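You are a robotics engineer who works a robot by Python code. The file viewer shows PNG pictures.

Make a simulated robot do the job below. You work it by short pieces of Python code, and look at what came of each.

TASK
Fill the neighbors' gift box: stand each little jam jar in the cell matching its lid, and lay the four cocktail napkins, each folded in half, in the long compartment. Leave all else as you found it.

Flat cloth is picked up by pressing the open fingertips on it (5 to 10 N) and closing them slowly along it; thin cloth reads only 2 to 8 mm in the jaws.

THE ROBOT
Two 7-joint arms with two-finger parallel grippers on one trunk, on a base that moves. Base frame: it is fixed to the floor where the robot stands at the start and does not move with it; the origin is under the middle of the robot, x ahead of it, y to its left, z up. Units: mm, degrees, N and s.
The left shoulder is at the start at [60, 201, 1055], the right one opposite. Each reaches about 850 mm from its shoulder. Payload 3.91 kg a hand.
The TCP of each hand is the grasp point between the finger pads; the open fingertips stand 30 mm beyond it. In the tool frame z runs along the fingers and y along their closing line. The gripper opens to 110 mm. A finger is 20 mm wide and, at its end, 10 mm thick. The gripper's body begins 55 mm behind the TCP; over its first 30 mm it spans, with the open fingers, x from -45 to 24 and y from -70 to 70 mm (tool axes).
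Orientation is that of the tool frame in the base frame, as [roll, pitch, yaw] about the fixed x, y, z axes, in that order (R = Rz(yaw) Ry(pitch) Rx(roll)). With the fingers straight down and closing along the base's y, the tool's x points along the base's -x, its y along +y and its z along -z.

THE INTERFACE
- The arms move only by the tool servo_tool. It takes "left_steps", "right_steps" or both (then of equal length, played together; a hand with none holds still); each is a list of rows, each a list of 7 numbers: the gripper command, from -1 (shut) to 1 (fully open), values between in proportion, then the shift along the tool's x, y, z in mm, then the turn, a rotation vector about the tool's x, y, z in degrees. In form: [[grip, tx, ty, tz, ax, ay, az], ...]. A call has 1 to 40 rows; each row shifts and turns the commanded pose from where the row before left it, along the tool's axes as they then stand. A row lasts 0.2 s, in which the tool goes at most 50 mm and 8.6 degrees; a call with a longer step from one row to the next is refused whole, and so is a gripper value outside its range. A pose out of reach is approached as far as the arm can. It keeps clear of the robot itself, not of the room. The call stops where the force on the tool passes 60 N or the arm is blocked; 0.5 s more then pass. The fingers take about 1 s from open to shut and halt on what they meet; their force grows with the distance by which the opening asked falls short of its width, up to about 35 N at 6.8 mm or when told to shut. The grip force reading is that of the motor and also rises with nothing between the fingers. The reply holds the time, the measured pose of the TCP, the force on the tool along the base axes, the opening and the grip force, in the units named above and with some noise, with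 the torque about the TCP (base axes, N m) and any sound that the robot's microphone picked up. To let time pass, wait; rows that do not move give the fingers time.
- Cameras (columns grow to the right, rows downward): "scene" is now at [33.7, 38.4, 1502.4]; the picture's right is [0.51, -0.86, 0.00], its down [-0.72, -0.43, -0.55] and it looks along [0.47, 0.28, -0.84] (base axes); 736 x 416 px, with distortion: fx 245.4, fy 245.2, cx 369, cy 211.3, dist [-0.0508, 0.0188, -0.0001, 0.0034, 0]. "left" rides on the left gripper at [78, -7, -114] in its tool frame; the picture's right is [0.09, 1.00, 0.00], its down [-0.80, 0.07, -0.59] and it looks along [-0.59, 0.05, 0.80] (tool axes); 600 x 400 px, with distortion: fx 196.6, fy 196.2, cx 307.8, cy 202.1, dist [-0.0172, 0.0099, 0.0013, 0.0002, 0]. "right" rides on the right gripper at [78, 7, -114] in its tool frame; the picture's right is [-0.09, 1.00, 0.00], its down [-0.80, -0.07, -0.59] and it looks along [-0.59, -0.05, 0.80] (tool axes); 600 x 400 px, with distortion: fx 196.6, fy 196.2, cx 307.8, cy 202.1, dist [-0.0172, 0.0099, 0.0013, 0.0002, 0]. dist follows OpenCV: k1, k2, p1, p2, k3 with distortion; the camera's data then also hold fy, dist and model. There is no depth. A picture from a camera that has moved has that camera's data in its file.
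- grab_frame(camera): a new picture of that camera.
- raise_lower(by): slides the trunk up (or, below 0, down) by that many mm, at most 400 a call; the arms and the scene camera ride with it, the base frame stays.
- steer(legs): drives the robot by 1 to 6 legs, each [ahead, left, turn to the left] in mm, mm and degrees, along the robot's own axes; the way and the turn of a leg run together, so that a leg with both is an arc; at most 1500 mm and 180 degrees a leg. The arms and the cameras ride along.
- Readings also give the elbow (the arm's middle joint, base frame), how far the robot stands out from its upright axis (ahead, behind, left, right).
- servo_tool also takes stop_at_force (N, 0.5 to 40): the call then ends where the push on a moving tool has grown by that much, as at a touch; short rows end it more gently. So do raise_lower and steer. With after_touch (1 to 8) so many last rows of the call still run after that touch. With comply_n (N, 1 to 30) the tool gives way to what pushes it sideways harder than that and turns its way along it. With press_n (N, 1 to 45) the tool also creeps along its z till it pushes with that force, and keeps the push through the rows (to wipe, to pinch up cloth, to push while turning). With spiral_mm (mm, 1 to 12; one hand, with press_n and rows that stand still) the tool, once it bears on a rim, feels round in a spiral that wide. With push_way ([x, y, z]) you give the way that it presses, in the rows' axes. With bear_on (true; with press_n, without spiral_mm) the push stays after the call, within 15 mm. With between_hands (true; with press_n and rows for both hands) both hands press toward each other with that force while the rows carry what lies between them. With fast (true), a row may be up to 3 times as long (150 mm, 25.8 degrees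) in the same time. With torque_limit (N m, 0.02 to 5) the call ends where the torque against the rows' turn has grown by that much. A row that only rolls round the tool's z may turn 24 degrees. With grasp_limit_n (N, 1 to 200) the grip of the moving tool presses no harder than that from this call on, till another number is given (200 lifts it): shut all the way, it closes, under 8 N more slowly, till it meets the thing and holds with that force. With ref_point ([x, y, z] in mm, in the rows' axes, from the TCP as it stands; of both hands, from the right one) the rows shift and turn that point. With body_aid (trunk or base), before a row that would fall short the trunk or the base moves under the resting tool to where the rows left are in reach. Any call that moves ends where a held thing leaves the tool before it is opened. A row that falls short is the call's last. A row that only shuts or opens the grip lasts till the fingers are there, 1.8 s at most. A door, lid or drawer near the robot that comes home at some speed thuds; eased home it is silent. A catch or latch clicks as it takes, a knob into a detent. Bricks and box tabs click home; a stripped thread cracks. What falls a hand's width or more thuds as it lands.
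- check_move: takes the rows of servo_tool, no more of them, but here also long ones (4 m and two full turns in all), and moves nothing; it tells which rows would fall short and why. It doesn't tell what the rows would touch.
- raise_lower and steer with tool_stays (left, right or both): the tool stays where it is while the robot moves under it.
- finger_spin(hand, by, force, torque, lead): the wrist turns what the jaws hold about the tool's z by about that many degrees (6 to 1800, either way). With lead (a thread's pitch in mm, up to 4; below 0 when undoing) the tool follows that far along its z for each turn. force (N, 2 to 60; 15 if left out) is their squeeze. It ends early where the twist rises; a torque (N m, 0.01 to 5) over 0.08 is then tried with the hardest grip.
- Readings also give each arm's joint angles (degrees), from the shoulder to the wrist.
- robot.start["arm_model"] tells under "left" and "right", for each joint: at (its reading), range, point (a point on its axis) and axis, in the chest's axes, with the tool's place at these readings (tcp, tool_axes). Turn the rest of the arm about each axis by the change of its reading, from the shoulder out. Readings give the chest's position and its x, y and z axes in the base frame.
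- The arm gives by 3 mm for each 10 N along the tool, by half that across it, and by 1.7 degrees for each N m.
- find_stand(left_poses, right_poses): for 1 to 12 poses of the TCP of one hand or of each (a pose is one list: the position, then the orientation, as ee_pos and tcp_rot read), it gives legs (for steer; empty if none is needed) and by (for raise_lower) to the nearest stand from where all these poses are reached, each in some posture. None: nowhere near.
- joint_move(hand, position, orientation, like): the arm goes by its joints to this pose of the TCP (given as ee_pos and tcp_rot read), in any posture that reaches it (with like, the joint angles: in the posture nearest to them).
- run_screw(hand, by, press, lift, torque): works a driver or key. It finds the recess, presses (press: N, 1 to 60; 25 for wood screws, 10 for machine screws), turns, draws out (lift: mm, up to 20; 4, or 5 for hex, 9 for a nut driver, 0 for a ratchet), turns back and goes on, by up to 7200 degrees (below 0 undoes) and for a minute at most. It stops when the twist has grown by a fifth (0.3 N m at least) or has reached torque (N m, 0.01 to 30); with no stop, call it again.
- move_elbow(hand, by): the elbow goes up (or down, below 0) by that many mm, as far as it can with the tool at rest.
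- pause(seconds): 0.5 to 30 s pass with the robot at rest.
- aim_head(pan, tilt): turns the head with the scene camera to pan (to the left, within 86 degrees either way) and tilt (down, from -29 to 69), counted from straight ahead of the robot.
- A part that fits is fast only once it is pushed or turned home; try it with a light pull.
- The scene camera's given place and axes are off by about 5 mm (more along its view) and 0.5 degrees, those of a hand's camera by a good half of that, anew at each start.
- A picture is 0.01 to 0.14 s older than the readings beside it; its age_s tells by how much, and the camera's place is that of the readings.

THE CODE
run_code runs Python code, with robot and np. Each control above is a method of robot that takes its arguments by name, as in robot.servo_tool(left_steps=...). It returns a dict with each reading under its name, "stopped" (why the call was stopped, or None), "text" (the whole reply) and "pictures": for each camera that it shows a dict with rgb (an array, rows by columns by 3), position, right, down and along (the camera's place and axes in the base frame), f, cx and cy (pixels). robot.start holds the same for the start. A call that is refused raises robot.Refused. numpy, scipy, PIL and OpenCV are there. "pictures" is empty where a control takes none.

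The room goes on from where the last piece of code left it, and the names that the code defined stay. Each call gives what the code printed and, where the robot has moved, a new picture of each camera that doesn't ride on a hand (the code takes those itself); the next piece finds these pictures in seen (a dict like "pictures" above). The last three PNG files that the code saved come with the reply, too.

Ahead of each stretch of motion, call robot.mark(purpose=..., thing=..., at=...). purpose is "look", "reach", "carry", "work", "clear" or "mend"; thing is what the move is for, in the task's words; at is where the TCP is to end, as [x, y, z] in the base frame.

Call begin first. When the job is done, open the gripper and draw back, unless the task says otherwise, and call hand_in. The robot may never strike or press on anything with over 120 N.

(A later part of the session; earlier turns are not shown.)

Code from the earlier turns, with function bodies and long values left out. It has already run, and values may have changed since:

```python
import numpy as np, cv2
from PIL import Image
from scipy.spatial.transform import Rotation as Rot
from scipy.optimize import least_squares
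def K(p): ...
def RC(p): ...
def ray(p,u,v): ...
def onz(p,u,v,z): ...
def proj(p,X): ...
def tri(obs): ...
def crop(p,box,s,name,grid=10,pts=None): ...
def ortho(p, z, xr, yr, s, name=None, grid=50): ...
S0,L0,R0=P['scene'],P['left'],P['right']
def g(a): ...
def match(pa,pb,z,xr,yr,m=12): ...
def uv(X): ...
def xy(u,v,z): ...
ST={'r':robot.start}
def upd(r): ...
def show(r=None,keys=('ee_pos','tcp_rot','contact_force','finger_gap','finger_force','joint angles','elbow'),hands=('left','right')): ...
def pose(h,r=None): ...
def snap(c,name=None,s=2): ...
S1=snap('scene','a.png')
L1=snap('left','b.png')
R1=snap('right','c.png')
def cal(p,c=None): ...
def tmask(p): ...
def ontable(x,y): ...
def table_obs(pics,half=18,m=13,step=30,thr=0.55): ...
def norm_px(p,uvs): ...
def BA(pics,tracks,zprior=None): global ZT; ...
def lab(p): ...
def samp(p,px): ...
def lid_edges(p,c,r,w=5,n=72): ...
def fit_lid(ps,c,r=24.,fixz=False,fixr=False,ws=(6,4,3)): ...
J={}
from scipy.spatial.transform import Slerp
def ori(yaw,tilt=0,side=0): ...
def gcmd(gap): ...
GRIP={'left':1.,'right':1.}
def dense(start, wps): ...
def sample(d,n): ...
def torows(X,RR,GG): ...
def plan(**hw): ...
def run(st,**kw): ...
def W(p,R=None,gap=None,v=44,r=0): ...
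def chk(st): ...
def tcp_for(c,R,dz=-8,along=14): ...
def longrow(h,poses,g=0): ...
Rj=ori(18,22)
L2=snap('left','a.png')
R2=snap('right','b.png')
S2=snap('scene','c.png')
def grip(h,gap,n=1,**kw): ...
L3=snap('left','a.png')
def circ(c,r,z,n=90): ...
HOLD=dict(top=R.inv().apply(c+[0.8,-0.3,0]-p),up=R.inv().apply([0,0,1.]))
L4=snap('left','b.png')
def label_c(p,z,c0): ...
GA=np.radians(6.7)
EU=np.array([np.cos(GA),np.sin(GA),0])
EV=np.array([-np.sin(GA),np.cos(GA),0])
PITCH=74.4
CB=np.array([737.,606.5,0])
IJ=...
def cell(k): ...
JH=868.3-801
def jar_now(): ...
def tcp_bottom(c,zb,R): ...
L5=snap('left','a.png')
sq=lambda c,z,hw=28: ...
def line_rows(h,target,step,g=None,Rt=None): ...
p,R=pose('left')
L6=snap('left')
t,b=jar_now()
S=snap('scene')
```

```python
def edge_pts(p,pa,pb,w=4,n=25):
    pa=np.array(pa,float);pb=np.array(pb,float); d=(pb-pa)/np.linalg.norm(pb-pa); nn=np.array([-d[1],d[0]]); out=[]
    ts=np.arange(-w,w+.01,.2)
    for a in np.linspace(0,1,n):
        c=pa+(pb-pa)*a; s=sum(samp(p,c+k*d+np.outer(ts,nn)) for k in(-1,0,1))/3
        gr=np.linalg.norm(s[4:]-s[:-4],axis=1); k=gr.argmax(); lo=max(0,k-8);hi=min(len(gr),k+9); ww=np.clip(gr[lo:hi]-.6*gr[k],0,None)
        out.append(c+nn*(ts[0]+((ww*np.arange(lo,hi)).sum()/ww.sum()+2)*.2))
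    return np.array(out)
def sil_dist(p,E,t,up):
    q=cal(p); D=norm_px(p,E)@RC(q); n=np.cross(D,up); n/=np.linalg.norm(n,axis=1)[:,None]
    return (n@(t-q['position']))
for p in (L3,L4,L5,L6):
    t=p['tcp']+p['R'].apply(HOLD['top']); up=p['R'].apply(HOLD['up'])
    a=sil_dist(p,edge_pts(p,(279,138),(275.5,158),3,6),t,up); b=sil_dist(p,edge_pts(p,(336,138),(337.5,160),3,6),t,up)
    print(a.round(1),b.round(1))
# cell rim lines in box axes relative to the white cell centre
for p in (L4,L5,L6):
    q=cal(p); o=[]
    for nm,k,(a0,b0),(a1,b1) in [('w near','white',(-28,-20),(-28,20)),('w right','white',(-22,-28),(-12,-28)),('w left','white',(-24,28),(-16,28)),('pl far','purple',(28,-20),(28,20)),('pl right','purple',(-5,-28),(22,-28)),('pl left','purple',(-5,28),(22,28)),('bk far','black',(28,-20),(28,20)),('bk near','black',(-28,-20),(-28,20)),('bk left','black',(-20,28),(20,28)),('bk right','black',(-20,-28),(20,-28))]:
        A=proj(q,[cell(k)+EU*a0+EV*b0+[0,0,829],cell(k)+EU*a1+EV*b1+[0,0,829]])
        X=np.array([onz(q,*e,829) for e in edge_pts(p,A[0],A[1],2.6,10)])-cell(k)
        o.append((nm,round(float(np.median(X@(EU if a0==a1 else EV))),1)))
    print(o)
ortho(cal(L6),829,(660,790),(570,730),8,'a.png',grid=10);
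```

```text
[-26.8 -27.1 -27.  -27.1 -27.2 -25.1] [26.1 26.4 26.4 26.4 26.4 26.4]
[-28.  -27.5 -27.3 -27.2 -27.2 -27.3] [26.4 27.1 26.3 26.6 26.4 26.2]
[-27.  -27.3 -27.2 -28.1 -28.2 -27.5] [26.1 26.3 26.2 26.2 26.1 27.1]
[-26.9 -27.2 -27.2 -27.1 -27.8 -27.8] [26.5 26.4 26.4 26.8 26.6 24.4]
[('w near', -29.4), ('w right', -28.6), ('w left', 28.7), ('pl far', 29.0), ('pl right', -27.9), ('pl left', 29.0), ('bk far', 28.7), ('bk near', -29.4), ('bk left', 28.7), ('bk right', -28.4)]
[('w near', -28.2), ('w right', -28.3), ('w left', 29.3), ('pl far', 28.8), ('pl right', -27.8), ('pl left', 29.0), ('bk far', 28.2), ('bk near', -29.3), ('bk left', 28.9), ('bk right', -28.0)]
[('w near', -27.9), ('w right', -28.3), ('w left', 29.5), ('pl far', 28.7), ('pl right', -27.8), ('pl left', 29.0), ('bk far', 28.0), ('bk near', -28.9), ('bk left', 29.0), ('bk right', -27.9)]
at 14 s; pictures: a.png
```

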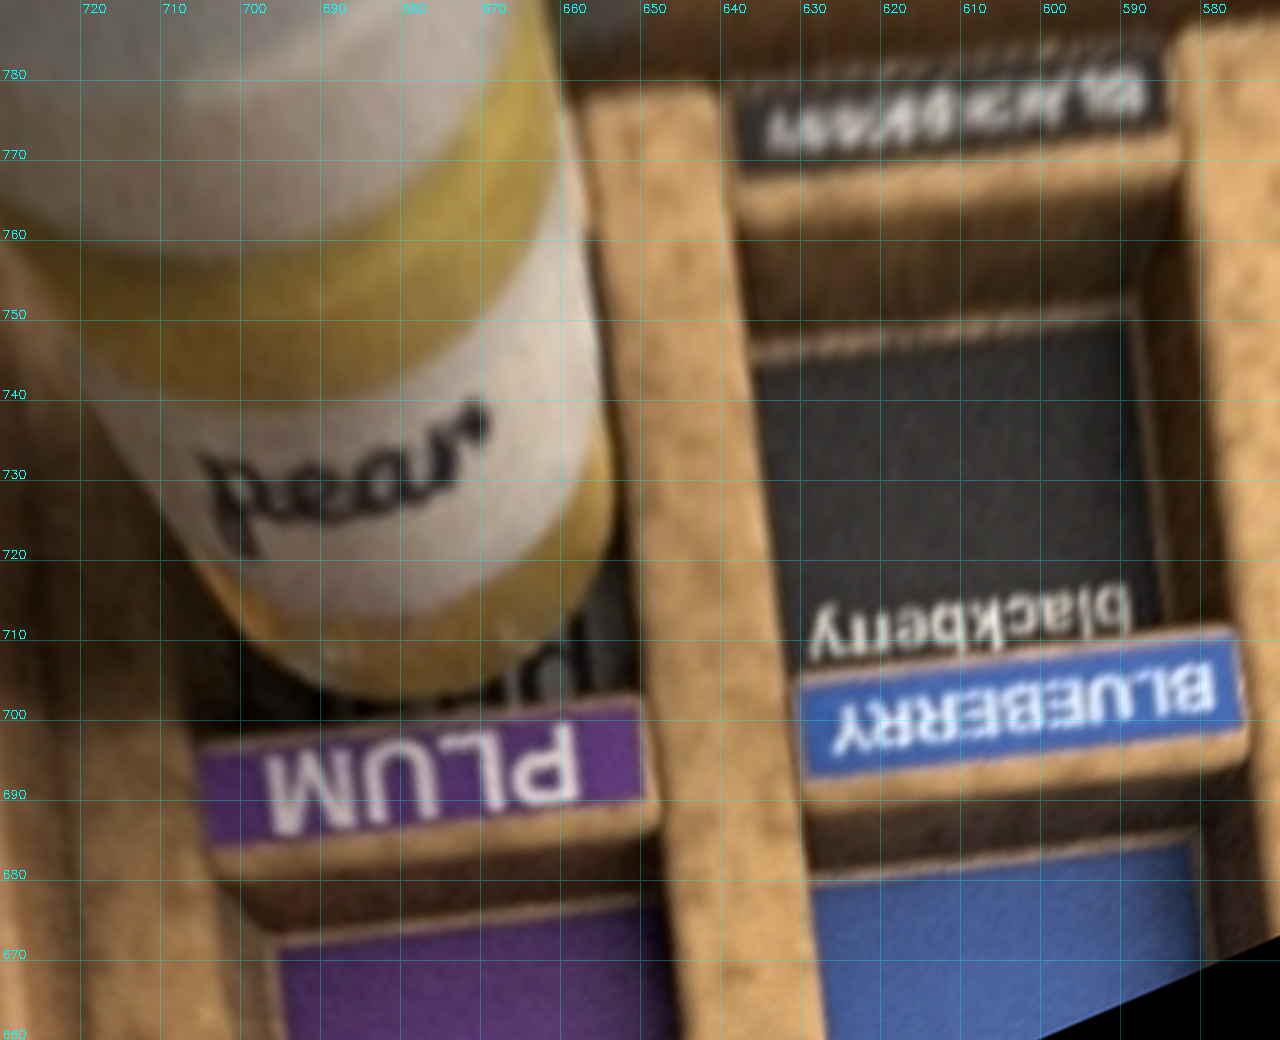

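```python
p,R=pose('left'); d=-1.7*EU+1.2*EV
X=np.array([p,p+d+[0,0,.7]]+[p+d+[0,0,-z] for z in (2,5,9,13,16,19,22,25)])
run({'left_steps':torows(X,Rot.concatenate([R]*len(X)),np.full(len(X),-1.))},stop_at_force=6); show(hands=['left']); print(jar_now(),ST['r']['left_moment'])
L7=snap('left'); crop(L7,(240,70,380,225),6,'a.png')
```

```text
STOPPED stopped in row 4 (left hand): the force on the tool changed by as much as was asked; the commanded pose now lies on the row's line, as far along as the tool got
left {'ee_pos': [720.9, 680.1, 900.5], 'tcp_rot': [-179.9, 22.0, -162.2], 'contact_force': [0.4, -0.6, 0.0], 'finger_gap': 50.8, 'finger_force': 34.8, 'joint angles': [12.7, 59.3, -0.6, 46.6, -22.6, 48.6, 6.3], 'elbow': [359.0, 592.0, 1196.0]}
stopped: stopped in row 4 (left hand): the force on the tool changed by as much as was asked; the commanded pose now lies on the row's line, as far along as the tool got | base [47.9, 239.5, 5.9] chest [52.3, 237.5, 1055.2] t 15.5
(array([726.04634922, 681.19280642, 895.18532084]), array([725.82267418, 681.12099222, 827.88573085])) [-0.01, 0.03, 0.01]
at 16 s; pictures: scene, a.png
```

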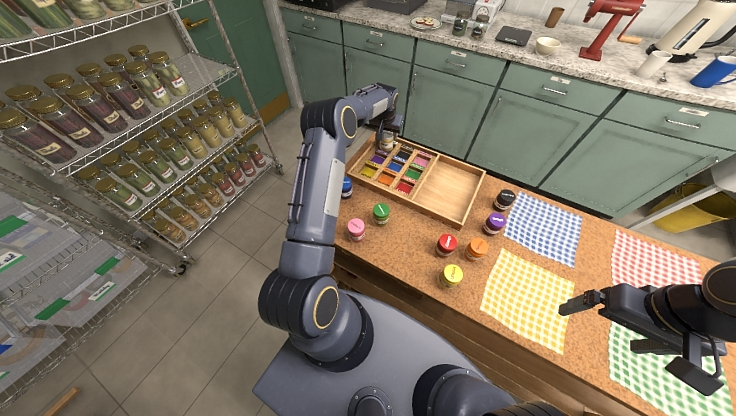

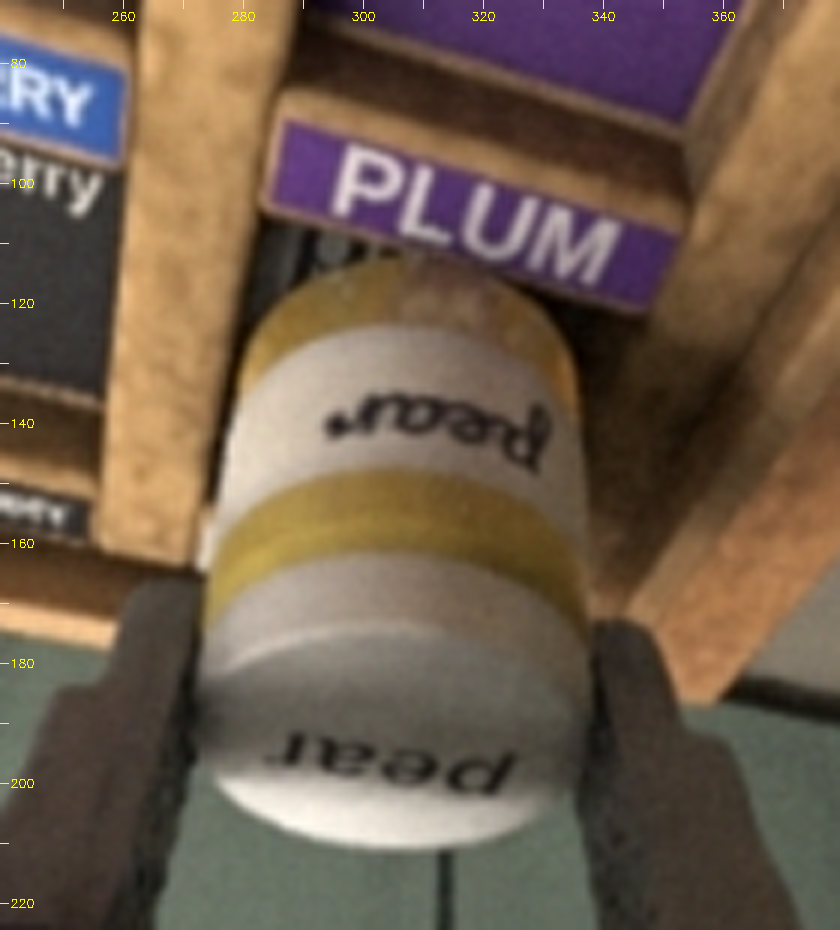

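```python
p,R=pose('left'); d=1.7*EU
X=np.array([p,p+d+[0,0,.7],p+d+[0,0,.5]]+[p+d+[0,0,-z] for z in (2,5,9,13,16,19,22,25)])
run({'left_steps':torows(X,Rot.concatenate([R]*len(X)),np.full(len(X),-1.))},stop_at_force=6); show(hands=['left']); print(jar_now(),ST['r']['left_moment'])
L8=snap('left'); crop(L8,(240,70,380,225),6,'a.png')
```

```text
STOPPED stopped in row 5 (left hand): the force on the tool changed by as much as was asked; the commanded pose now lies on the row's line, as far along as the tool got
left {'ee_pos': [723.2, 680.7, 900.3], 'tcp_rot': [179.9, 21.8, -162.3], 'contact_force': [0.3, 0.2, -0.2], 'finger_gap': 50.8, 'finger_force': 34.6, 'joint angles': [12.6, 60.0, -0.6, 45.2, -22.5, 49.5, 6.0], 'elbow': [361.0, 591.0, 1192.0]}
stopped: stopped in row 5 (left hand): the force on the tool changed by as much as was asked; the commanded pose now lies on the row's line, as far along as the tool got | base [47.9, 239.5, 5.9] chest [52.2, 237.6, 1055.2] t 17.0
(array([728.3238764 , 681.80128771, 894.96539535]), array([727.81001565, 681.86560819, 827.66738788])) [0.06, 0.07, 0.0]
at 17 s; pictures: scene, a.png
```

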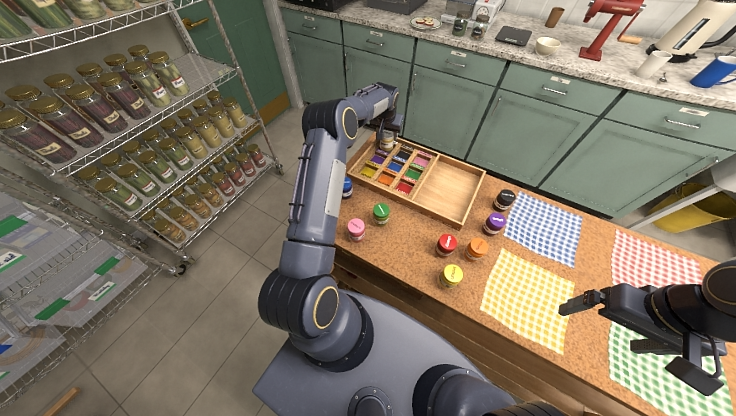

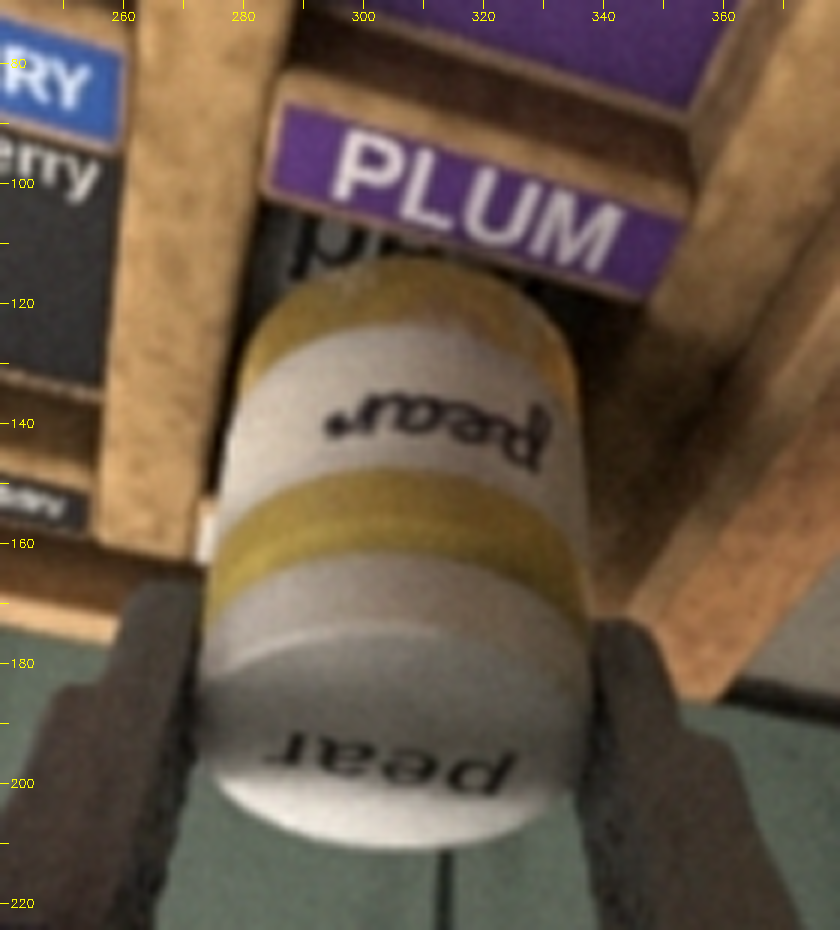

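```python
r0=upd(robot.pause(seconds=0.5)); F0=np.array(r0['left_contact_force']); M0=np.array(r0['left_moment']); print(F0,M0)
p,R=pose('left')
X=np.array([p,p+[0,0,-2],p+[0,0,-2],p+[0,0,-2],p+[0,0,-2]])
r=run({'left_steps':torows(X,Rot.concatenate([R]*len(X)),np.full(len(X),-1.))}); show(hands=['left']); print(jar_now())
F=np.array(r['left_contact_force'])-F0; M=(np.array(r['left_moment'])-M0)*1000; print(F,M)
rz=-72.6; print('contact at',np.array([(rz*F[0]-M[1])/F[2],(M[0]+rz*F[1])/F[2]])-(jar_now()[1]-pose('left')[0])[:2])
print(r['text'])
```

```text
[ 0.   0.5 -0.1] [ 0.03  0.04 -0.01]
left {'ee_pos': [723.3, 680.6, 900.3], 'tcp_rot': [179.9, 21.7, -162.3], 'contact_force': [0.1, 0.8, 3.2], 'finger_gap': 50.8, 'finger_force': 34.9, 'joint angles': [12.6, 60.1, -0.6, 45.0, -22.5, 49.6, 6.0], 'elbow': [361.0, 591.0, 1192.0]}
stopped: None | base [47.9, 239.5, 5.9] chest [52.0, 237.5, 1055.3] t 18.4
(array([728.41499895, 681.69845456, 894.95629959]), array([727.789242  , 681.7270644 , 827.65921488]))
[0.1 0.3 3.3] [30. 90.  0.]
contact at [-33.96196927   1.36384469]
clock: 18.4
left_ee_pos: [723.3, 680.6, 900.3]
left_tcp_rot: [179.9, 21.7, -162.3]
left_contact_force: [0.1, 0.8, 3.2]
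left_mean force: [0.02, 0.77, 2.93]
left_moment: [0.06, 0.13, -0.01]
left_finger_gap: 50.8
left_finger_force: 34.9
left_joint angles: [12.6, 60.1, -0.6, 45.0, -22.5, 49.6, 6.0]
left_elbow: [361.0, 591.0, 1192.0]
right_ee_pos: [389.2, -21.0, 1037.3]
right_tcp_rot: [-179.9, -0.1, -174.1]
right_contact_force: [-0.3, 0.1, -0.4]
right_mean force: [-0.15, 0.11, -0.17]
right_moment: [-0.01, -0.03, 0.0]
right_finger_gap: 110.0
right_finger_force: 0.0
right_joint angles: [-37.4, -7.7, -38.4, 120.3, -27.0, 67.8, 10.0]
right_elbow: [110.0, -100.0, 1361.0]
left joints allow a turn about the tool's z of: [190.0, -190.0]
trunk travel left (down, up): [-500.0, 90.0]
robot x, y, heading: [47.9, 239.5, 5.9]
stands out: [740.0, 290.0, 430.0, 410.0]
chest position: [52.0, 237.5, 1055.3]
chest axes: [[0.9946, 0.1038, -0.0017], [-0.1038, 0.9946, 0.0], [0.0017, 0.0002, 1.0]]
head pan, tilt: [30.6, 56.6]
at 18 s; pictures: scene
```

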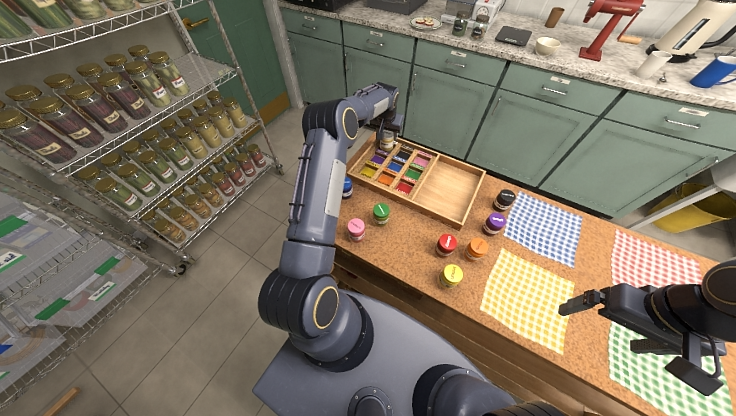

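```python
p,R=pose('left'); d=3.0*EU-0.6*EV
X=np.array([p,p+d*.5+[0,0,1],p+d+[0,0,1],p+d+[0,0,.5]]+[p+d+[0,0,-z] for z in (2,5,9,13,16,19,22)])
run({'left_steps':torows(X,Rot.concatenate([R]*len(X)),np.full(len(X),-1.))},stop_at_force=6); show(hands=['left']); print(jar_now(),ST['r']['left_moment'])
L9=snap('left'); crop(L9,(240,70,380,225),6,'a.png')
```

```text
STOPPED stopped in row 10 (left hand): the force on the tool changed by as much as was asked; the commanded pose now lies on the row's line, as far along as the tool got
left {'ee_pos': [726.5, 680.3, 881.0], 'tcp_rot': [180.0, 21.9, -162.2], 'contact_force': [-0.2, 0.5, 0.2], 'finger_gap': 50.8, 'finger_force': 34.8, 'joint angles': [13.0, 62.2, -0.9, 44.4, -22.5, 47.9, 6.1], 'elbow': [367.0, 591.0, 1181.0]}
stopped: stopped in row 10 (left hand): the force on the tool changed by as much as was asked; the commanded pose now lies on the row's line, as far along as the tool got | base [47.9, 239.5, 5.9] chest [52.2, 237.5, 1055.2] t 21.2
(array([731.6341608 , 681.40152098, 875.67534084]), array([731.26537001, 681.39733636, 808.37635143])) [0.05, -0.04, 0.02]
at 21 s; pictures: scene, a.png
```

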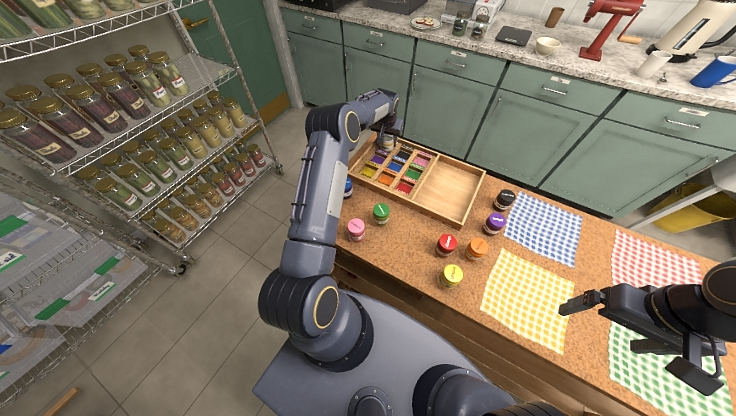

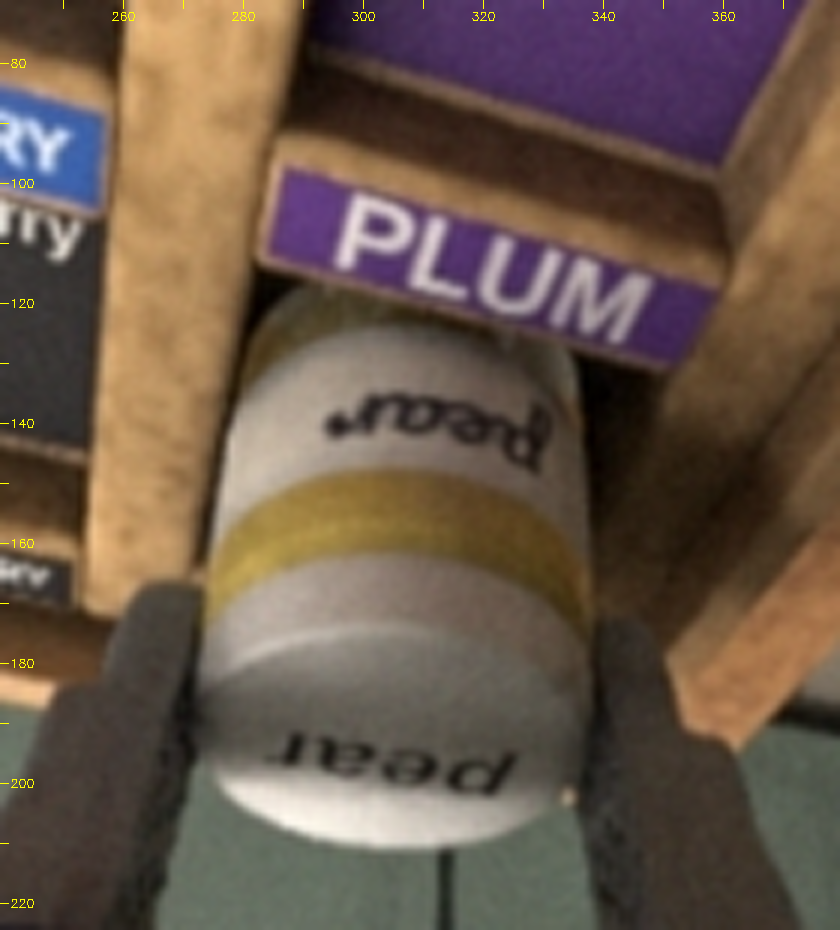

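```python
def lid_edges2(p,c,r,w,angs):
    q=cal(p); E=[]
    for a in angs:
        rs=np.arange(r-w,r+w+.01,.2); pts=np.c_[c[0]+rs*np.cos(a),c[1]+rs*np.sin(a),np.full(len(rs),c[2])]
        s=samp(p,proj(q,pts)); gr=np.linalg.norm(s[6:]-s[:-6],axis=1); k=int(gr.argmax())
        if k==0 or k==len(gr)-1 or gr[k]<1.2: continue
        lo=max(0,k-10);hi=min(len(gr),k+11); ww=np.clip(gr[lo:hi]-.7*gr[k],0,None); rr=rs[0]+((ww*np.arange(lo,hi)).sum()/ww.sum()+3)*.2
        E.append([c[0]+rr*np.cos(a),c[1]+rr*np.sin(a),a])
    return np.array(E)
def inhand(p,c,name=None,r=25.2):
    c=np.array(c,float); f=-p['R'].apply([1,0,0]); yaw=np.arctan2(f[1],f[0])
    angs=yaw+np.radians(np.r_[np.arange(-65,66,5),np.arange(120,241,5)])
    for w in (6,4.5,4):
        E=lid_edges2(p,c,r,w,angs)
        s=least_squares(lambda x:np.hypot(E[:,0]-x[0],E[:,1]-x[1])-r,c[:2],loss='cauchy',f_scale=.7); c[:2]=s.x
    far=np.cos(E[:,2]-yaw)>0
    print('inhand n',far.sum(),(~far).sum(),'res far/near',np.median(s.fun[far]).round(2),np.median(s.fun[~far]).round(2) if (~far).any() else None,'tool',p['R'].inv().apply(c-p['tcp']).round(2))
    if name: crop(p,(250,95,360,225),5,name,pts=np.r_[proj(cal(p),circ(c,r,c[2],60)),proj(cal(p),circ(c,r,801,60))])
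    return c
cc=inhand(L3,[350.8,676,868.3],'a.png'); print(cc,HOLD)
for p in (S2,R2): p['stand']=1
for k,ps in {'black':[L1,S0,S2],'purple':[L1,S0,S2],'pink':[L1,R1,S2,L2],'green':[S2,L0,L2],'blue':[R1,S2,L2],'yellow':[R1,R2,S2],'red':[R1,R2,S2],'orange':[R1,S2]}.items():
    f=fit_lid(ps,[J[k][0],J[k][1],868.3],25.3,fixz=True); print(k,J[k].round(1),f[0].round(1),round(f[1],1),f[2],round(f[3],2)); J[k]=f[0]
```

```text
inhand n 27 23 res far/near 0.0 0.06 tool [-3.57 -0.75  7.18]
[352.56231806 676.02343533 868.3       ] {'top': array([-2.8620185 , -0.52069835,  6.88931594]), 'up': array([-0.37784079, -0.00161595, -0.92586917])}
black [741.7 205.8 868.5] [741.8 205.6 868.3] 25.1 [45, 59, 56] 0.59
purple [631.4 197.5 867.7] [630.7 198.1 868.3] 25.6 [51, 48, 54] 0.5
pink [352.9 532.8 868.2] [352.9 533.  868.3] 25.3 [72, 72, 70, 72] 0.27
green [445.1 504.3 868.5] [445.3 504.7 868.3] 25.4 [62, 42, 56] 0.43
blue [459.  668.8 869.8] [460.  670.9 868.3] 25.7 [66, 37, 41] 0.52
yellow [394.6 231.4 868.3] [394.8 231.5 868.3] 25.2 [51, 71, 56] 0.24
red [471.4 286.1 868. ] [471.2 286.4 868.3] 25.3 [61, 66, 56] 0.28
orange [513.8 208.1 868. ] [513.4 208.3 868.3] 25.1 [72, 66] 0.36
at 21 s; pictures: a.png
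```

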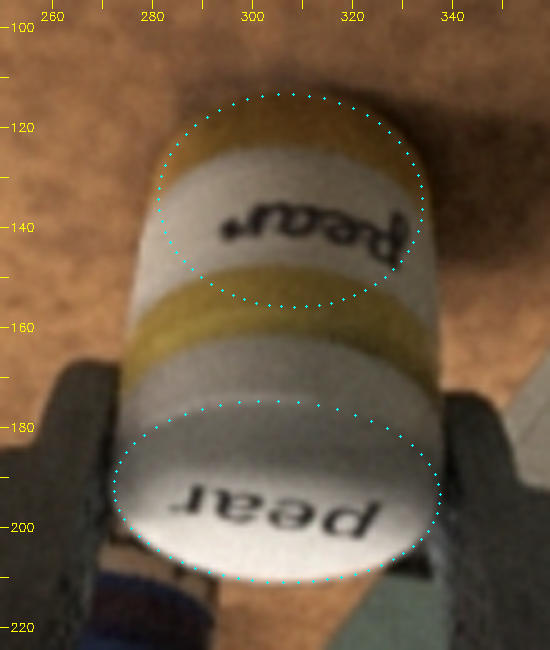

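```python
pics=[S0,L0,R0,S1,L1,R1,S2,L2,R2,L3]
for it in range(2): BA(pics,table_obs(pics,half=14,m=9,step=20))
for p in (L0,L1,L2,R1,S2): print(p['cam'],fit_lid([p],J['white'],25.3,fixz=True))
print(fit_lid([L0,L1,L2,R1],J['white'],25.3)); print(fit_lid([L1,L2,L3,R1,S2],J['pink'],25.3))
for p in (L1,L2,L3,R1,S2): print(p['cam'],fit_lid([p],J['pink'],25.3,fixz=True))
print(inhand(L3,[350.8,676,868.3]))
```

```text
scene [-1.35 -2.5  -2.9   0.03  0.13  0.52] sd [1.46 1.54 1.51 0.1  0.08 0.09]
left [ 0.6  -0.91 -8.6  -0.02 -0.23 -0.03] sd [1.28 1.07 1.22 0.08 0.07 0.08]
right [-0.3   0.31  7.89  0.04  0.08  0.16] sd [1.33 1.17 1.28 0.08 0.06 0.08]
ZT 800.69 1.38 n [138 163 122 148  97 169 211  52 137  31] rms 0.17
[[ 0.06 -0.04 -0.12  0.01 -0.01  0.01]
 [ 0.3  -0.13  0.05  0.01 -0.04 -0.  ]
 [-0.06  0.04  0.18  0.01  0.01  0.01]
 [-0.05 -0.01  0.01 -0.    0.01  0.  ]
 [ 0.52 -0.09  0.05 -0.01 -0.05 -0.01]
 [ 0.18 -0.06  0.08 -0.01 -0.   -0.  ]
 [-0.03  0.01  0.09 -0.    0.01  0.  ]
 [-0.22  0.12 -0.12 -0.    0.05  0.  ]
 [-0.14  0.04 -0.04  0.    0.    0.  ]
 [-0.57  0.05 -0.22  0.    0.04  0.01]]
scene [-1.3  -2.68 -2.86  0.05  0.13  0.51] sd [1.45 1.53 1.51 0.1  0.08 0.08]
left [ 0.59 -0.94 -8.57 -0.02 -0.23 -0.03] sd [1.28 1.06 1.22 0.08 0.07 0.07]
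right [-0.32  0.28  7.9   0.03  0.08  0.16] sd [1.33 1.16 1.27 0.08 0.06 0.08]
ZT 800.68 1.36 n [139 161 125 146 102 170 214  54 138  34] rms 0.17
[[ 0.06 -0.04 -0.12  0.01 -0.01  0.01]
 [ 0.31 -0.14  0.06  0.01 -0.05 -0.  ]
 [-0.09  0.07  0.14  0.01  0.    0.01]
 [-0.04  0.    0.01 -0.    0.01  0.  ]
 [ 0.52 -0.08  0.03 -0.01 -0.06 -0.  ]
 [ 0.2  -0.07  0.13 -0.01 -0.    0.  ]
 [-0.04 -0.    0.1  -0.    0.01  0.  ]
 [-0.14  0.05 -0.11  0.    0.06  0.01]
 [-0.12  0.02 -0.05  0.01 -0.    0.  ]
 [-0.65  0.11 -0.23 -0.01  0.03 -0.01]]
left (array([349.1758119 , 675.790116  , 868.29229006]), np.float64(25.62621097199372), [70], 0.15455837013081997)
left (array([349.47779845, 675.85086835, 868.29229006]), np.float64(25.463062084062283), [72], 0.1485855067128199)
left (array([349.11415363, 677.04417744, 868.29229006]), np.float64(25.501441635782637), [63], 0.10979873566109788)
right (array([349.14444241, 676.63117717, 868.29229006]), np.float64(25.603991480908103), [59], 0.18467753225397843)
scene (array([349.75399369, 675.94163781, 868.29229006]), np.float64(26.070749589879657), [42], 0.3409974239857778)
(array([349.21027124, 676.06772837, 868.44934563]), np.float64(25.47726650881585), [70, 72, 66, 59], 0.27615480771778067)
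(array([352.68198338, 533.61057844, 867.99333359]), np.float64(25.420403306128247), [72, 72, 54, 72, 72], 0.2588321413206778)
left (array([352.83668618, 533.03155993, 868.3       ]), np.float64(25.315533024865047), [72], 0.13882262822258085)
left (array([352.37719075, 534.05419877, 868.3       ]), np.float64(25.301161875651655), [72], 0.09959604223197971)
left (array([352.38419598, 534.24085736, 868.3       ]), np.float64(25.33458692790981), [55], 0.09981374423137268)
right (array([352.43361296, 533.59342576, 868.3       ]), np.float64(25.291768845848857), [72], 0.11279832663311495)
scene (array([352.12338875, 532.71795574, 868.3       ]), np.float64(25.507642008217005), [72], 0.3678174510082126)
inhand n 27 23 res far/near 0.06 0.03 tool [-3.17 -0.4   7.02]
[352.04072404 676.22420655 868.3       ]
at 21 s; pictures: none, as the robot has not moved
```

```python
def unroll(p,c,r,zr=(795,872),A=80,s=6):
    q=cal(p); f=q['position'][:2]-np.array(c[:2]); a0=np.arctan2(f[1],f[0])
    an=a0+np.radians(np.linspace(-A,A,240)); zs=np.arange(zr[1],zr[0],-1/s); AN,Z=np.meshgrid(an,zs)
    px=proj(q,np.c_[c[0]+r*np.cos(AN.ravel()),c[1]+r*np.sin(AN.ravel()),Z.ravel()])
    a=cv2.remap(p['rgb'],px[:,0].reshape(Z.shape).astype('f4'),px[:,1].reshape(Z.shape).astype('f4'),cv2.INTER_CUBIC)
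    for z in range(800,872,10):
        y=int((zr[1]-z)*s); cv2.line(a,(0,y),(14,y),(0,255,255),1); cv2.line(a,(110,y),(130,y),(0,255,255),1); cv2.putText(a,str(z),(15,y+4),0,.4,(0,255,255),1)
    return a
cw0=[349.2,676.9]; cp=[352.4,534.1]
Image.fromarray(np.hstack([unroll(L2,cw0,26.7),unroll(L3,cw0,26.7),unroll(L3,[352,676.2],26.7),unroll(L2,cp,26.7),unroll(L3,cp,26.7),unroll(R1,[349.2,676.6],26.7)])).resize((1800,578)).save('a.png')
```

```text
at 21 s; pictures: a.png
```

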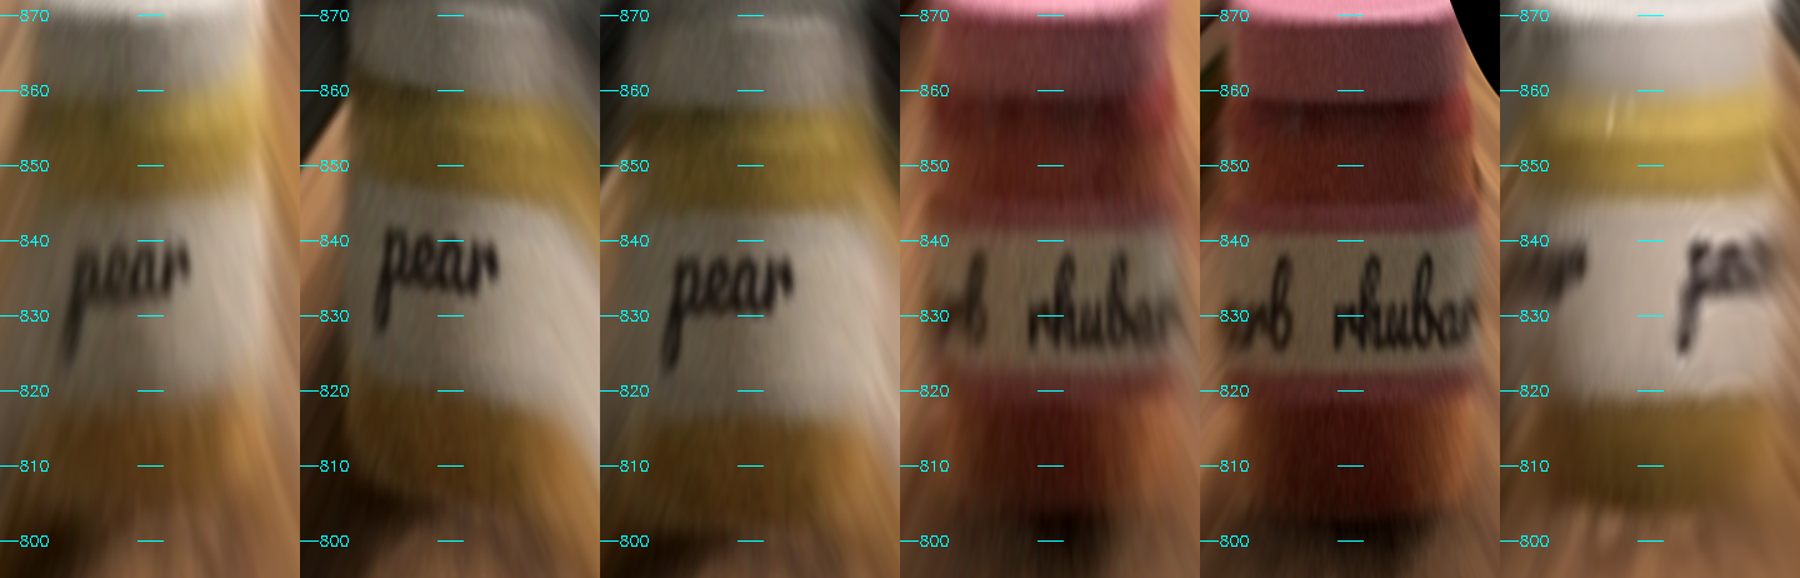

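```python
def label_z(p,c,z0,r=26.7,w=3.,A=45,up=None,zb=801.):
    q=cal(p); f=q['position'][:2]-np.array(c[:2]); a0=np.arctan2(f[1],f[0]); zs=np.arange(z0-w,z0+w+.01,.2); out=[]
    for a in a0+np.radians(np.linspace(-A,A,19)):
        s=samp(p,proj(q,np.c_[np.full(len(zs),c[0]+r*np.cos(a)),np.full(len(zs),c[1]+r*np.sin(a)),zs]))
        gr=np.linalg.norm(s[6:]-s[:-6],axis=1); k=int(gr.argmax()); lo=max(0,k-10);hi=min(len(gr),k+11); ww=np.clip(gr[lo:hi]-.7*gr[k],0,None)
        out.append(zs[0]+((ww*np.arange(lo,hi)).sum()/ww.sum()+3)*.2)
    return np.array(out)
for nm,p,c,zz in (('w L2',L2,cw0,(818.5,845.3)),('w L1',L1,[349.5,675.9],(818.5,845.3)),('w R1',R1,[349.2,676.6],(818.5,845.3)),('w L3',L3,[350.5,676.4],(818.5,845.3)),('p L2',L2,cp,(822.5,841.3)),('p L3',L3,cp,(822.5,841.3)),('p R1',R1,[352.4,533.6],(822.5,841.3))):
    print(nm,[np.median(label_z(p,c,z)).round(2) for z in zz])
def rims(p,ks,z=828.5):
    q=cal(p); o={}
    for k in ks:
        e=[]
        for (a0,b0),(a1,b1) in [((-28.5,-18),(-28.5,18)),((28.5,-18),(28.5,18)),((-18,-28.5),(18,-28.5)),((-18,28.5),(18,28.5))]:
            A=proj(q,[cell(k)+EU*a0+EV*b0+[0,0,z],cell(k)+EU*a1+EV*b1+[0,0,z]])
            if A.min()<4: e.append(np.nan); continue
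            X=np.array([onz(q,*t,z) for t in edge_pts(p,A[0],A[1],2.6,10)])-cell(k)
            e.append(round(float(np.median(X@(EU if a0==a1 else EV))),1))
        o[k]=e
    return o
for p in (L4,L5,L6,L9): print(rims(p,['white','black','pink','purple','blue']))
```

```text
w L2 [np.float64(818.47), np.float64(845.58)]
w L1 [np.float64(819.91), np.float64(846.71)]
w R1 [np.float64(819.18), np.float64(845.54)]
w L3 [np.float64(818.36), np.float64(845.14)]
p L2 [np.float64(822.79), np.float64(841.21)]
p L3 [np.float64(822.58), np.float64(840.86)]
p R1 [np.float64(822.27), np.float64(842.45)]
{'white': [-30.0, 26.2, -28.5, 30.7], 'black': [-29.8, 28.5, -28.6, 28.8], 'pink': [-29.3, 28.7, -28.9, 28.8], 'purple': [nan, 28.5, nan, 29.2], 'blue': [nan, 28.5, nan, nan]}
{'white': [-29.5, 27.9, -28.2, 28.0], 'black': [-29.8, 28.2, -28.3, 28.9], 'pink': [-29.0, 28.4, -28.4, 29.2], 'purple': [nan, 28.2, nan, 29.2], 'blue': [nan, 28.3, nan, nan]}
{'white': [-28.6, 30.2, -26.9, 29.8], 'black': [-29.8, 28.0, -28.2, 29.0], 'pink': [-29.1, 28.3, -28.4, 29.2], 'purple': [nan, 28.1, nan, 29.2], 'blue': [nan, 28.2, nan, nan]}
{'white': [-29.6, 30.2, -26.8, 29.7], 'black': [-29.8, 27.9, -28.2, 29.0], 'pink': [-28.5, 28.0, -28.2, 29.2], 'purple': [nan, 28.3, nan, 29.0], 'blue': [nan, 28.2, nan, nan]}
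at 21 s; pictures: none, as the robot has not moved
```

```python
def pick(k,yaw,tilt,name,via=None,first=False):
    global HOLD,RJ,PG
    RJ=ori(yaw,tilt); g=tcp_for(J[k],RJ); p,R=pose('left')
    robot.mark(purpose='clear',thing=LAST,at=list(p+[0,0,55])); grip('left',61)
    robot.mark(purpose='reach',thing=name,at=list(g))
    zc=max(p[2],g[2])+58
    wps=[W([p[0],p[1],zc],None,62,r=22,v=36)]+(via or [])+[W([g[0],g[1],g[2]+62],RJ,74,r=28),W(g,RJ,72,v=26)]
    st=plan(left=wps); st['left_steps']+=[[gcmd(66),0,0,0,0,0,0]]
    t=robot.check_move(left_steps=st['left_steps'][:40])['text']
    if 'every row' not in t: print(t); return
    r=run(st)
    if r['stopped']: return
    print('at',pose('left')[0],'aim',g.round(1))
    grip('left',0); show(hands=['left'])
    PG=snap('left','b.png'); return PG
def foot(p,c,zz=(822.7,841.1)):
    c=np.array(c,float); ax=p['R'].apply([0,1,0]); c[:2]-=ax[:2]*((c-p['tcp'])@ax+0.3)
    q=cal(p); f=c[:2]-q['position'][:2]; f/=np.linalg.norm(f)
    for it in range(4):
        D=np.linalg.norm(c[:2]-q['position'][:2])-26.7
        e=[(np.median(label_z(p,c,z,w=3 if it<2 else 2))-z)*D/(q['position'][2]-z) for z in zz]; c[:2]+=f*np.mean(e)
    print('foot',c[:2].round(1),'edges differ',np.round(e,2)); return c
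LAST='white-lidded pear jam jar'
pick('black',-18,22,'black-lidded blackberry jam jar')
c=foot(PG,J['black']); print(J['black'],inhand(PG,c,'a.png'))
Image.fromarray(unroll(PG,c,26.7)).save('c.png')
```

```text
at [736.  207.2 874.9] aim [736.8 207.2 873.3]
left {'ee_pos': [735.7, 207.3, 874.9], 'tcp_rot': [-179.9, 22.0, 162.0], 'contact_force': [-0.9, 0.0, -0.3], 'finger_gap': 51.0, 'finger_force': 34.1, 'joint angles': [-24.4, 78.3, 2.3, 40.7, -26.2, 49.4, 12.3], 'elbow': [400.0, 371.0, 1167.0]}
stopped: None | base [47.9, 239.5, 5.9] chest [52.3, 236.4, 1055.3] t 27.9
foot [742.2 204.9] edges differ [-0.34  0.34]
inhand n 27 21 res far/near -0.13 -0.83 tool [-3.62 -0.76  8.58]
[741.82160081 205.60551899 868.3       ] [741.71038035 204.53203237 868.3       ]
at 28 s; pictures: scene, b.png, a.png, c.png
```

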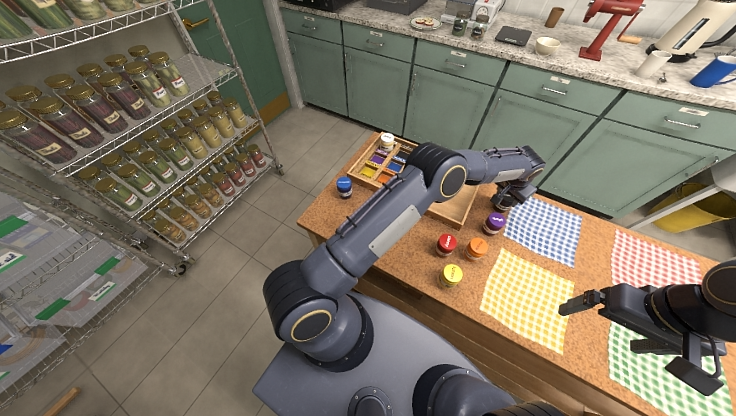

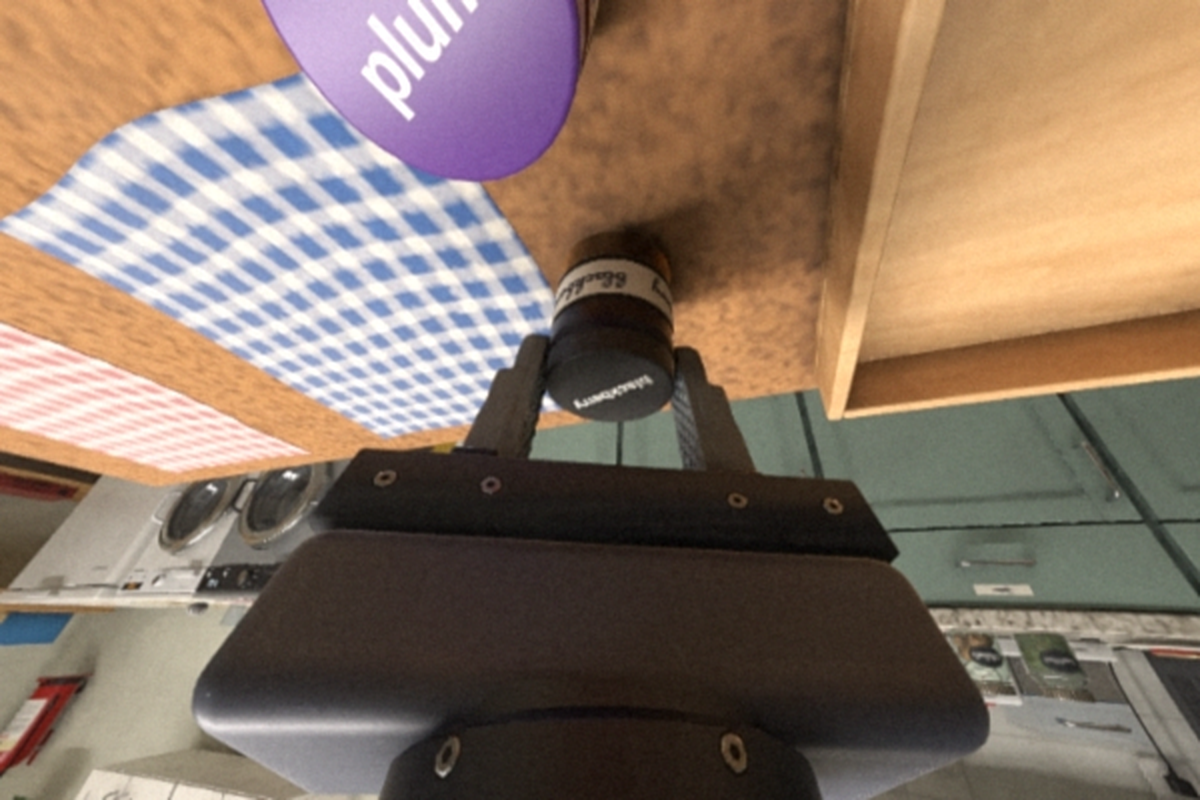

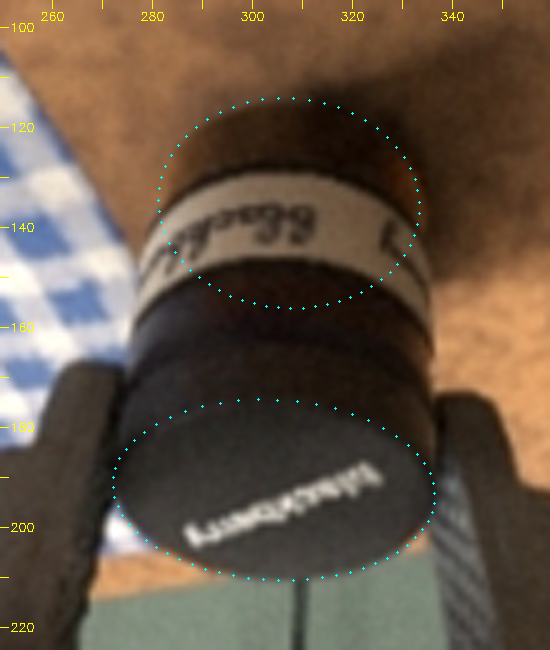

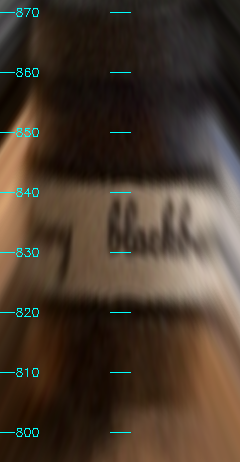

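```python
def sethold(c):
    global HOLD
    p,R=PG['tcp'],PG['R']; HOLD=dict(top=R.inv().apply(np.array([c[0],c[1],868.3])-p),up=R.inv().apply([0,0,1.]))
OFF=1.45*EU+0.85*EV
def carry(k,yaw,name,lift,via=None,zc=None):
    global RP,LAST
    p,R=pose('left'); f=-PG['R'].apply([1,0,0]); RP=Rot.from_euler('z',yaw-np.degrees(np.arctan2(f[1],f[0])),degrees=True)*PG['R']
    g=tcp_bottom(cell(k)+OFF,837,RP); LAST=name
    robot.mark(purpose='carry',thing=name,at=list(g-[0,0,29]))
    wps=[W(p+[0,0,lift],r=22,v=38)]+(via or [])+[W([g[0],g[1],p[2]+(zc or lift)],RP,r=20),W(g,RP,v=22)]
    st=plan(left=wps); t=robot.check_move(left_steps=st['left_steps'][:40])['text']
    if 'every row' not in t: print(t); return
    run(st); t,b=jar_now(); e=b-cell(k)-OFF; print('foot',b.round(1),'err u,v',round(e@EU,2),round(e@EV,2),'F',ST['r']['left_contact_force'])
    p=snap('left'); print(rims(p,[k]))
    crop(p,(220,50,400,225),5,'a.png',pts=np.r_[proj(cal(p),sq(cell(k),828.5,28.5)),proj(cal(p),circ(t,25.2,t[2],60)),proj(cal(p),circ(b,26.7,b[2]+21.7,60))]); return p
def lower(k,extra=np.zeros(3)):
    p,R=pose('left'); t,b=jar_now(); d=cell(k)+OFF+extra-b; d[2]=0; z0=b[2]
    X=np.array([p,p+d+[0,0,-3]]+[p+d+[0,0,z-z0] for z in (830,826,821,816,812,809,806,803)])
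    run({'left_steps':torows(X,Rot.concatenate([R]*len(X)),np.full(len(X),-1.))},stop_at_force=5)
    t,b=jar_now(); e=b-cell(k)-OFF; print('foot',b.round(1),'err u,v',round(e@EU,2),round(e@EV,2),'F',ST['r']['left_contact_force'],'M',ST['r']['left_moment']); return b[2]<811
sethold([742.0,204.8])
PC=carry('black',14,'black-lidded blackberry jam jar',66)
```

```text
foot [738.9 607.9 837. ] err u,v 0.62 0.29 F [0.0, 0.1, -2.1]
{'black': [-28.8, 26.3, -29.0, 28.8]}
at 32 s; pictures: scene, a.png
```

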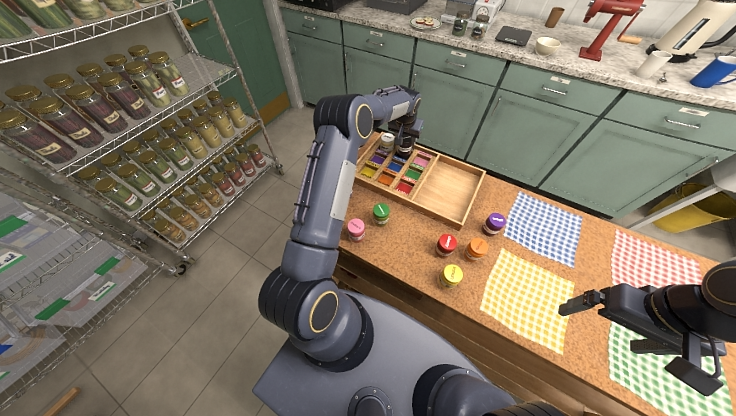

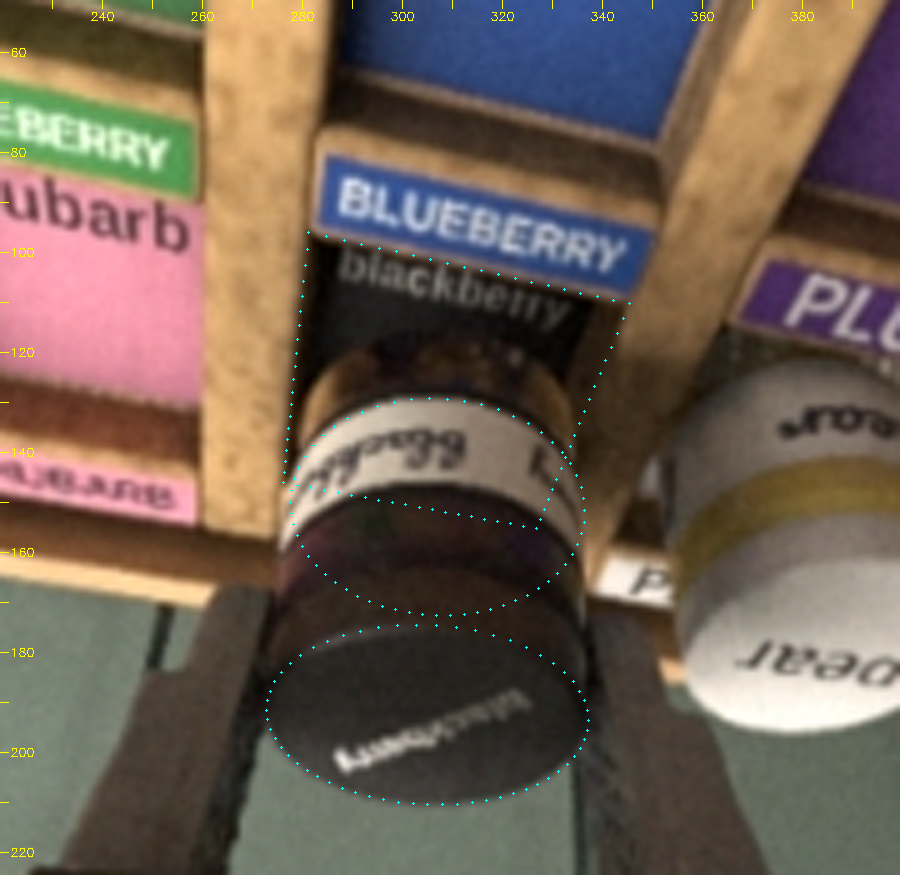

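```python
f=fit_lid([PC],[729.5,681,875.7],25.3,fixz=True); print('white lid',f, (f[0]-cell('white'))@EU,(f[0]-cell('white'))@EV)
OFF=1.45*EU+0.35*EV
ok=lower('black'); print(ok)
```

```text
white lid (array([730.03358692, 681.53864829, 875.7       ]), np.float64(25.631394771718526), [30], 0.13177801668162914) 1.8359774008768854 0.9389596165407754
STOPPED stopped in row 9 (left hand): the force on the tool changed by as much as was asked; the commanded pose now lies on the row's line, as far along as the tool got
foot [738.2 606.2 809. ] err u,v -0.28 -0.82 F [0.2, -0.6, -0.4] M [0.02, -0.02, 0.02]
True
at 34 s; pictures: scene
```

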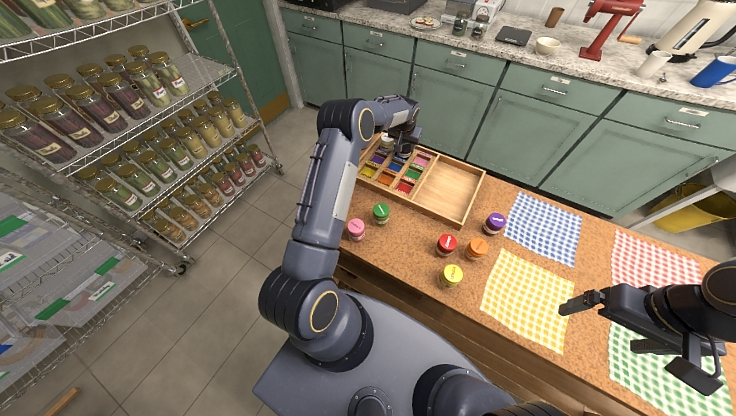

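```python
J['pink']=np.array([352.4,533.8,868.3])
pick('pink',14,20,'pink-lidded rhubarb jam jar')
c=foot(PG,J['pink']); c2=inhand(PG,c,'a.png'); print(J['pink'],c,c2)
for k in ('green','blue'): print(k,J[k],fit_lid([PG],J[k],25.3,fixz=True))
```

```text
at [348.3 532.3 873. ] aim [347.8 532.6 873.5]
left {'ee_pos': [348.5, 532.3, 872.7], 'tcp_rot': [-179.7, 19.8, -165.7], 'contact_force': [0.0, -0.3, -0.3], 'finger_gap': 50.6, 'finger_force': 34.4, 'joint angles': [-8.1, 18.8, -23.2, 143.7, -122.5, 10.9, 113.3], 'elbow': [186.0, 550.0, 1362.0]}
stopped: None | base [47.9, 239.5, 5.9] chest [51.4, 237.3, 1055.6] t 40.9
foot [354.4 533.6] edges differ [-0.08  0.08]
inhand n 27 23 res far/near -0.03 -0.05 tool [-5.06 -0.92  6.5 ]
[352.4 533.8 868.3] [354.40247423 533.55264947 868.3       ] [355.48656739 533.0930271  868.3       ]
green [445.28953177 504.69189128 868.3       ] (array([444.20395008, 502.22389241, 868.3       ]), np.float64(27.425548290780373), [9], 0.2240242556554719)
blue [460.02993831 670.88092214 868.3       ] None
at 41 s; pictures: scene, b.png, a.png
```

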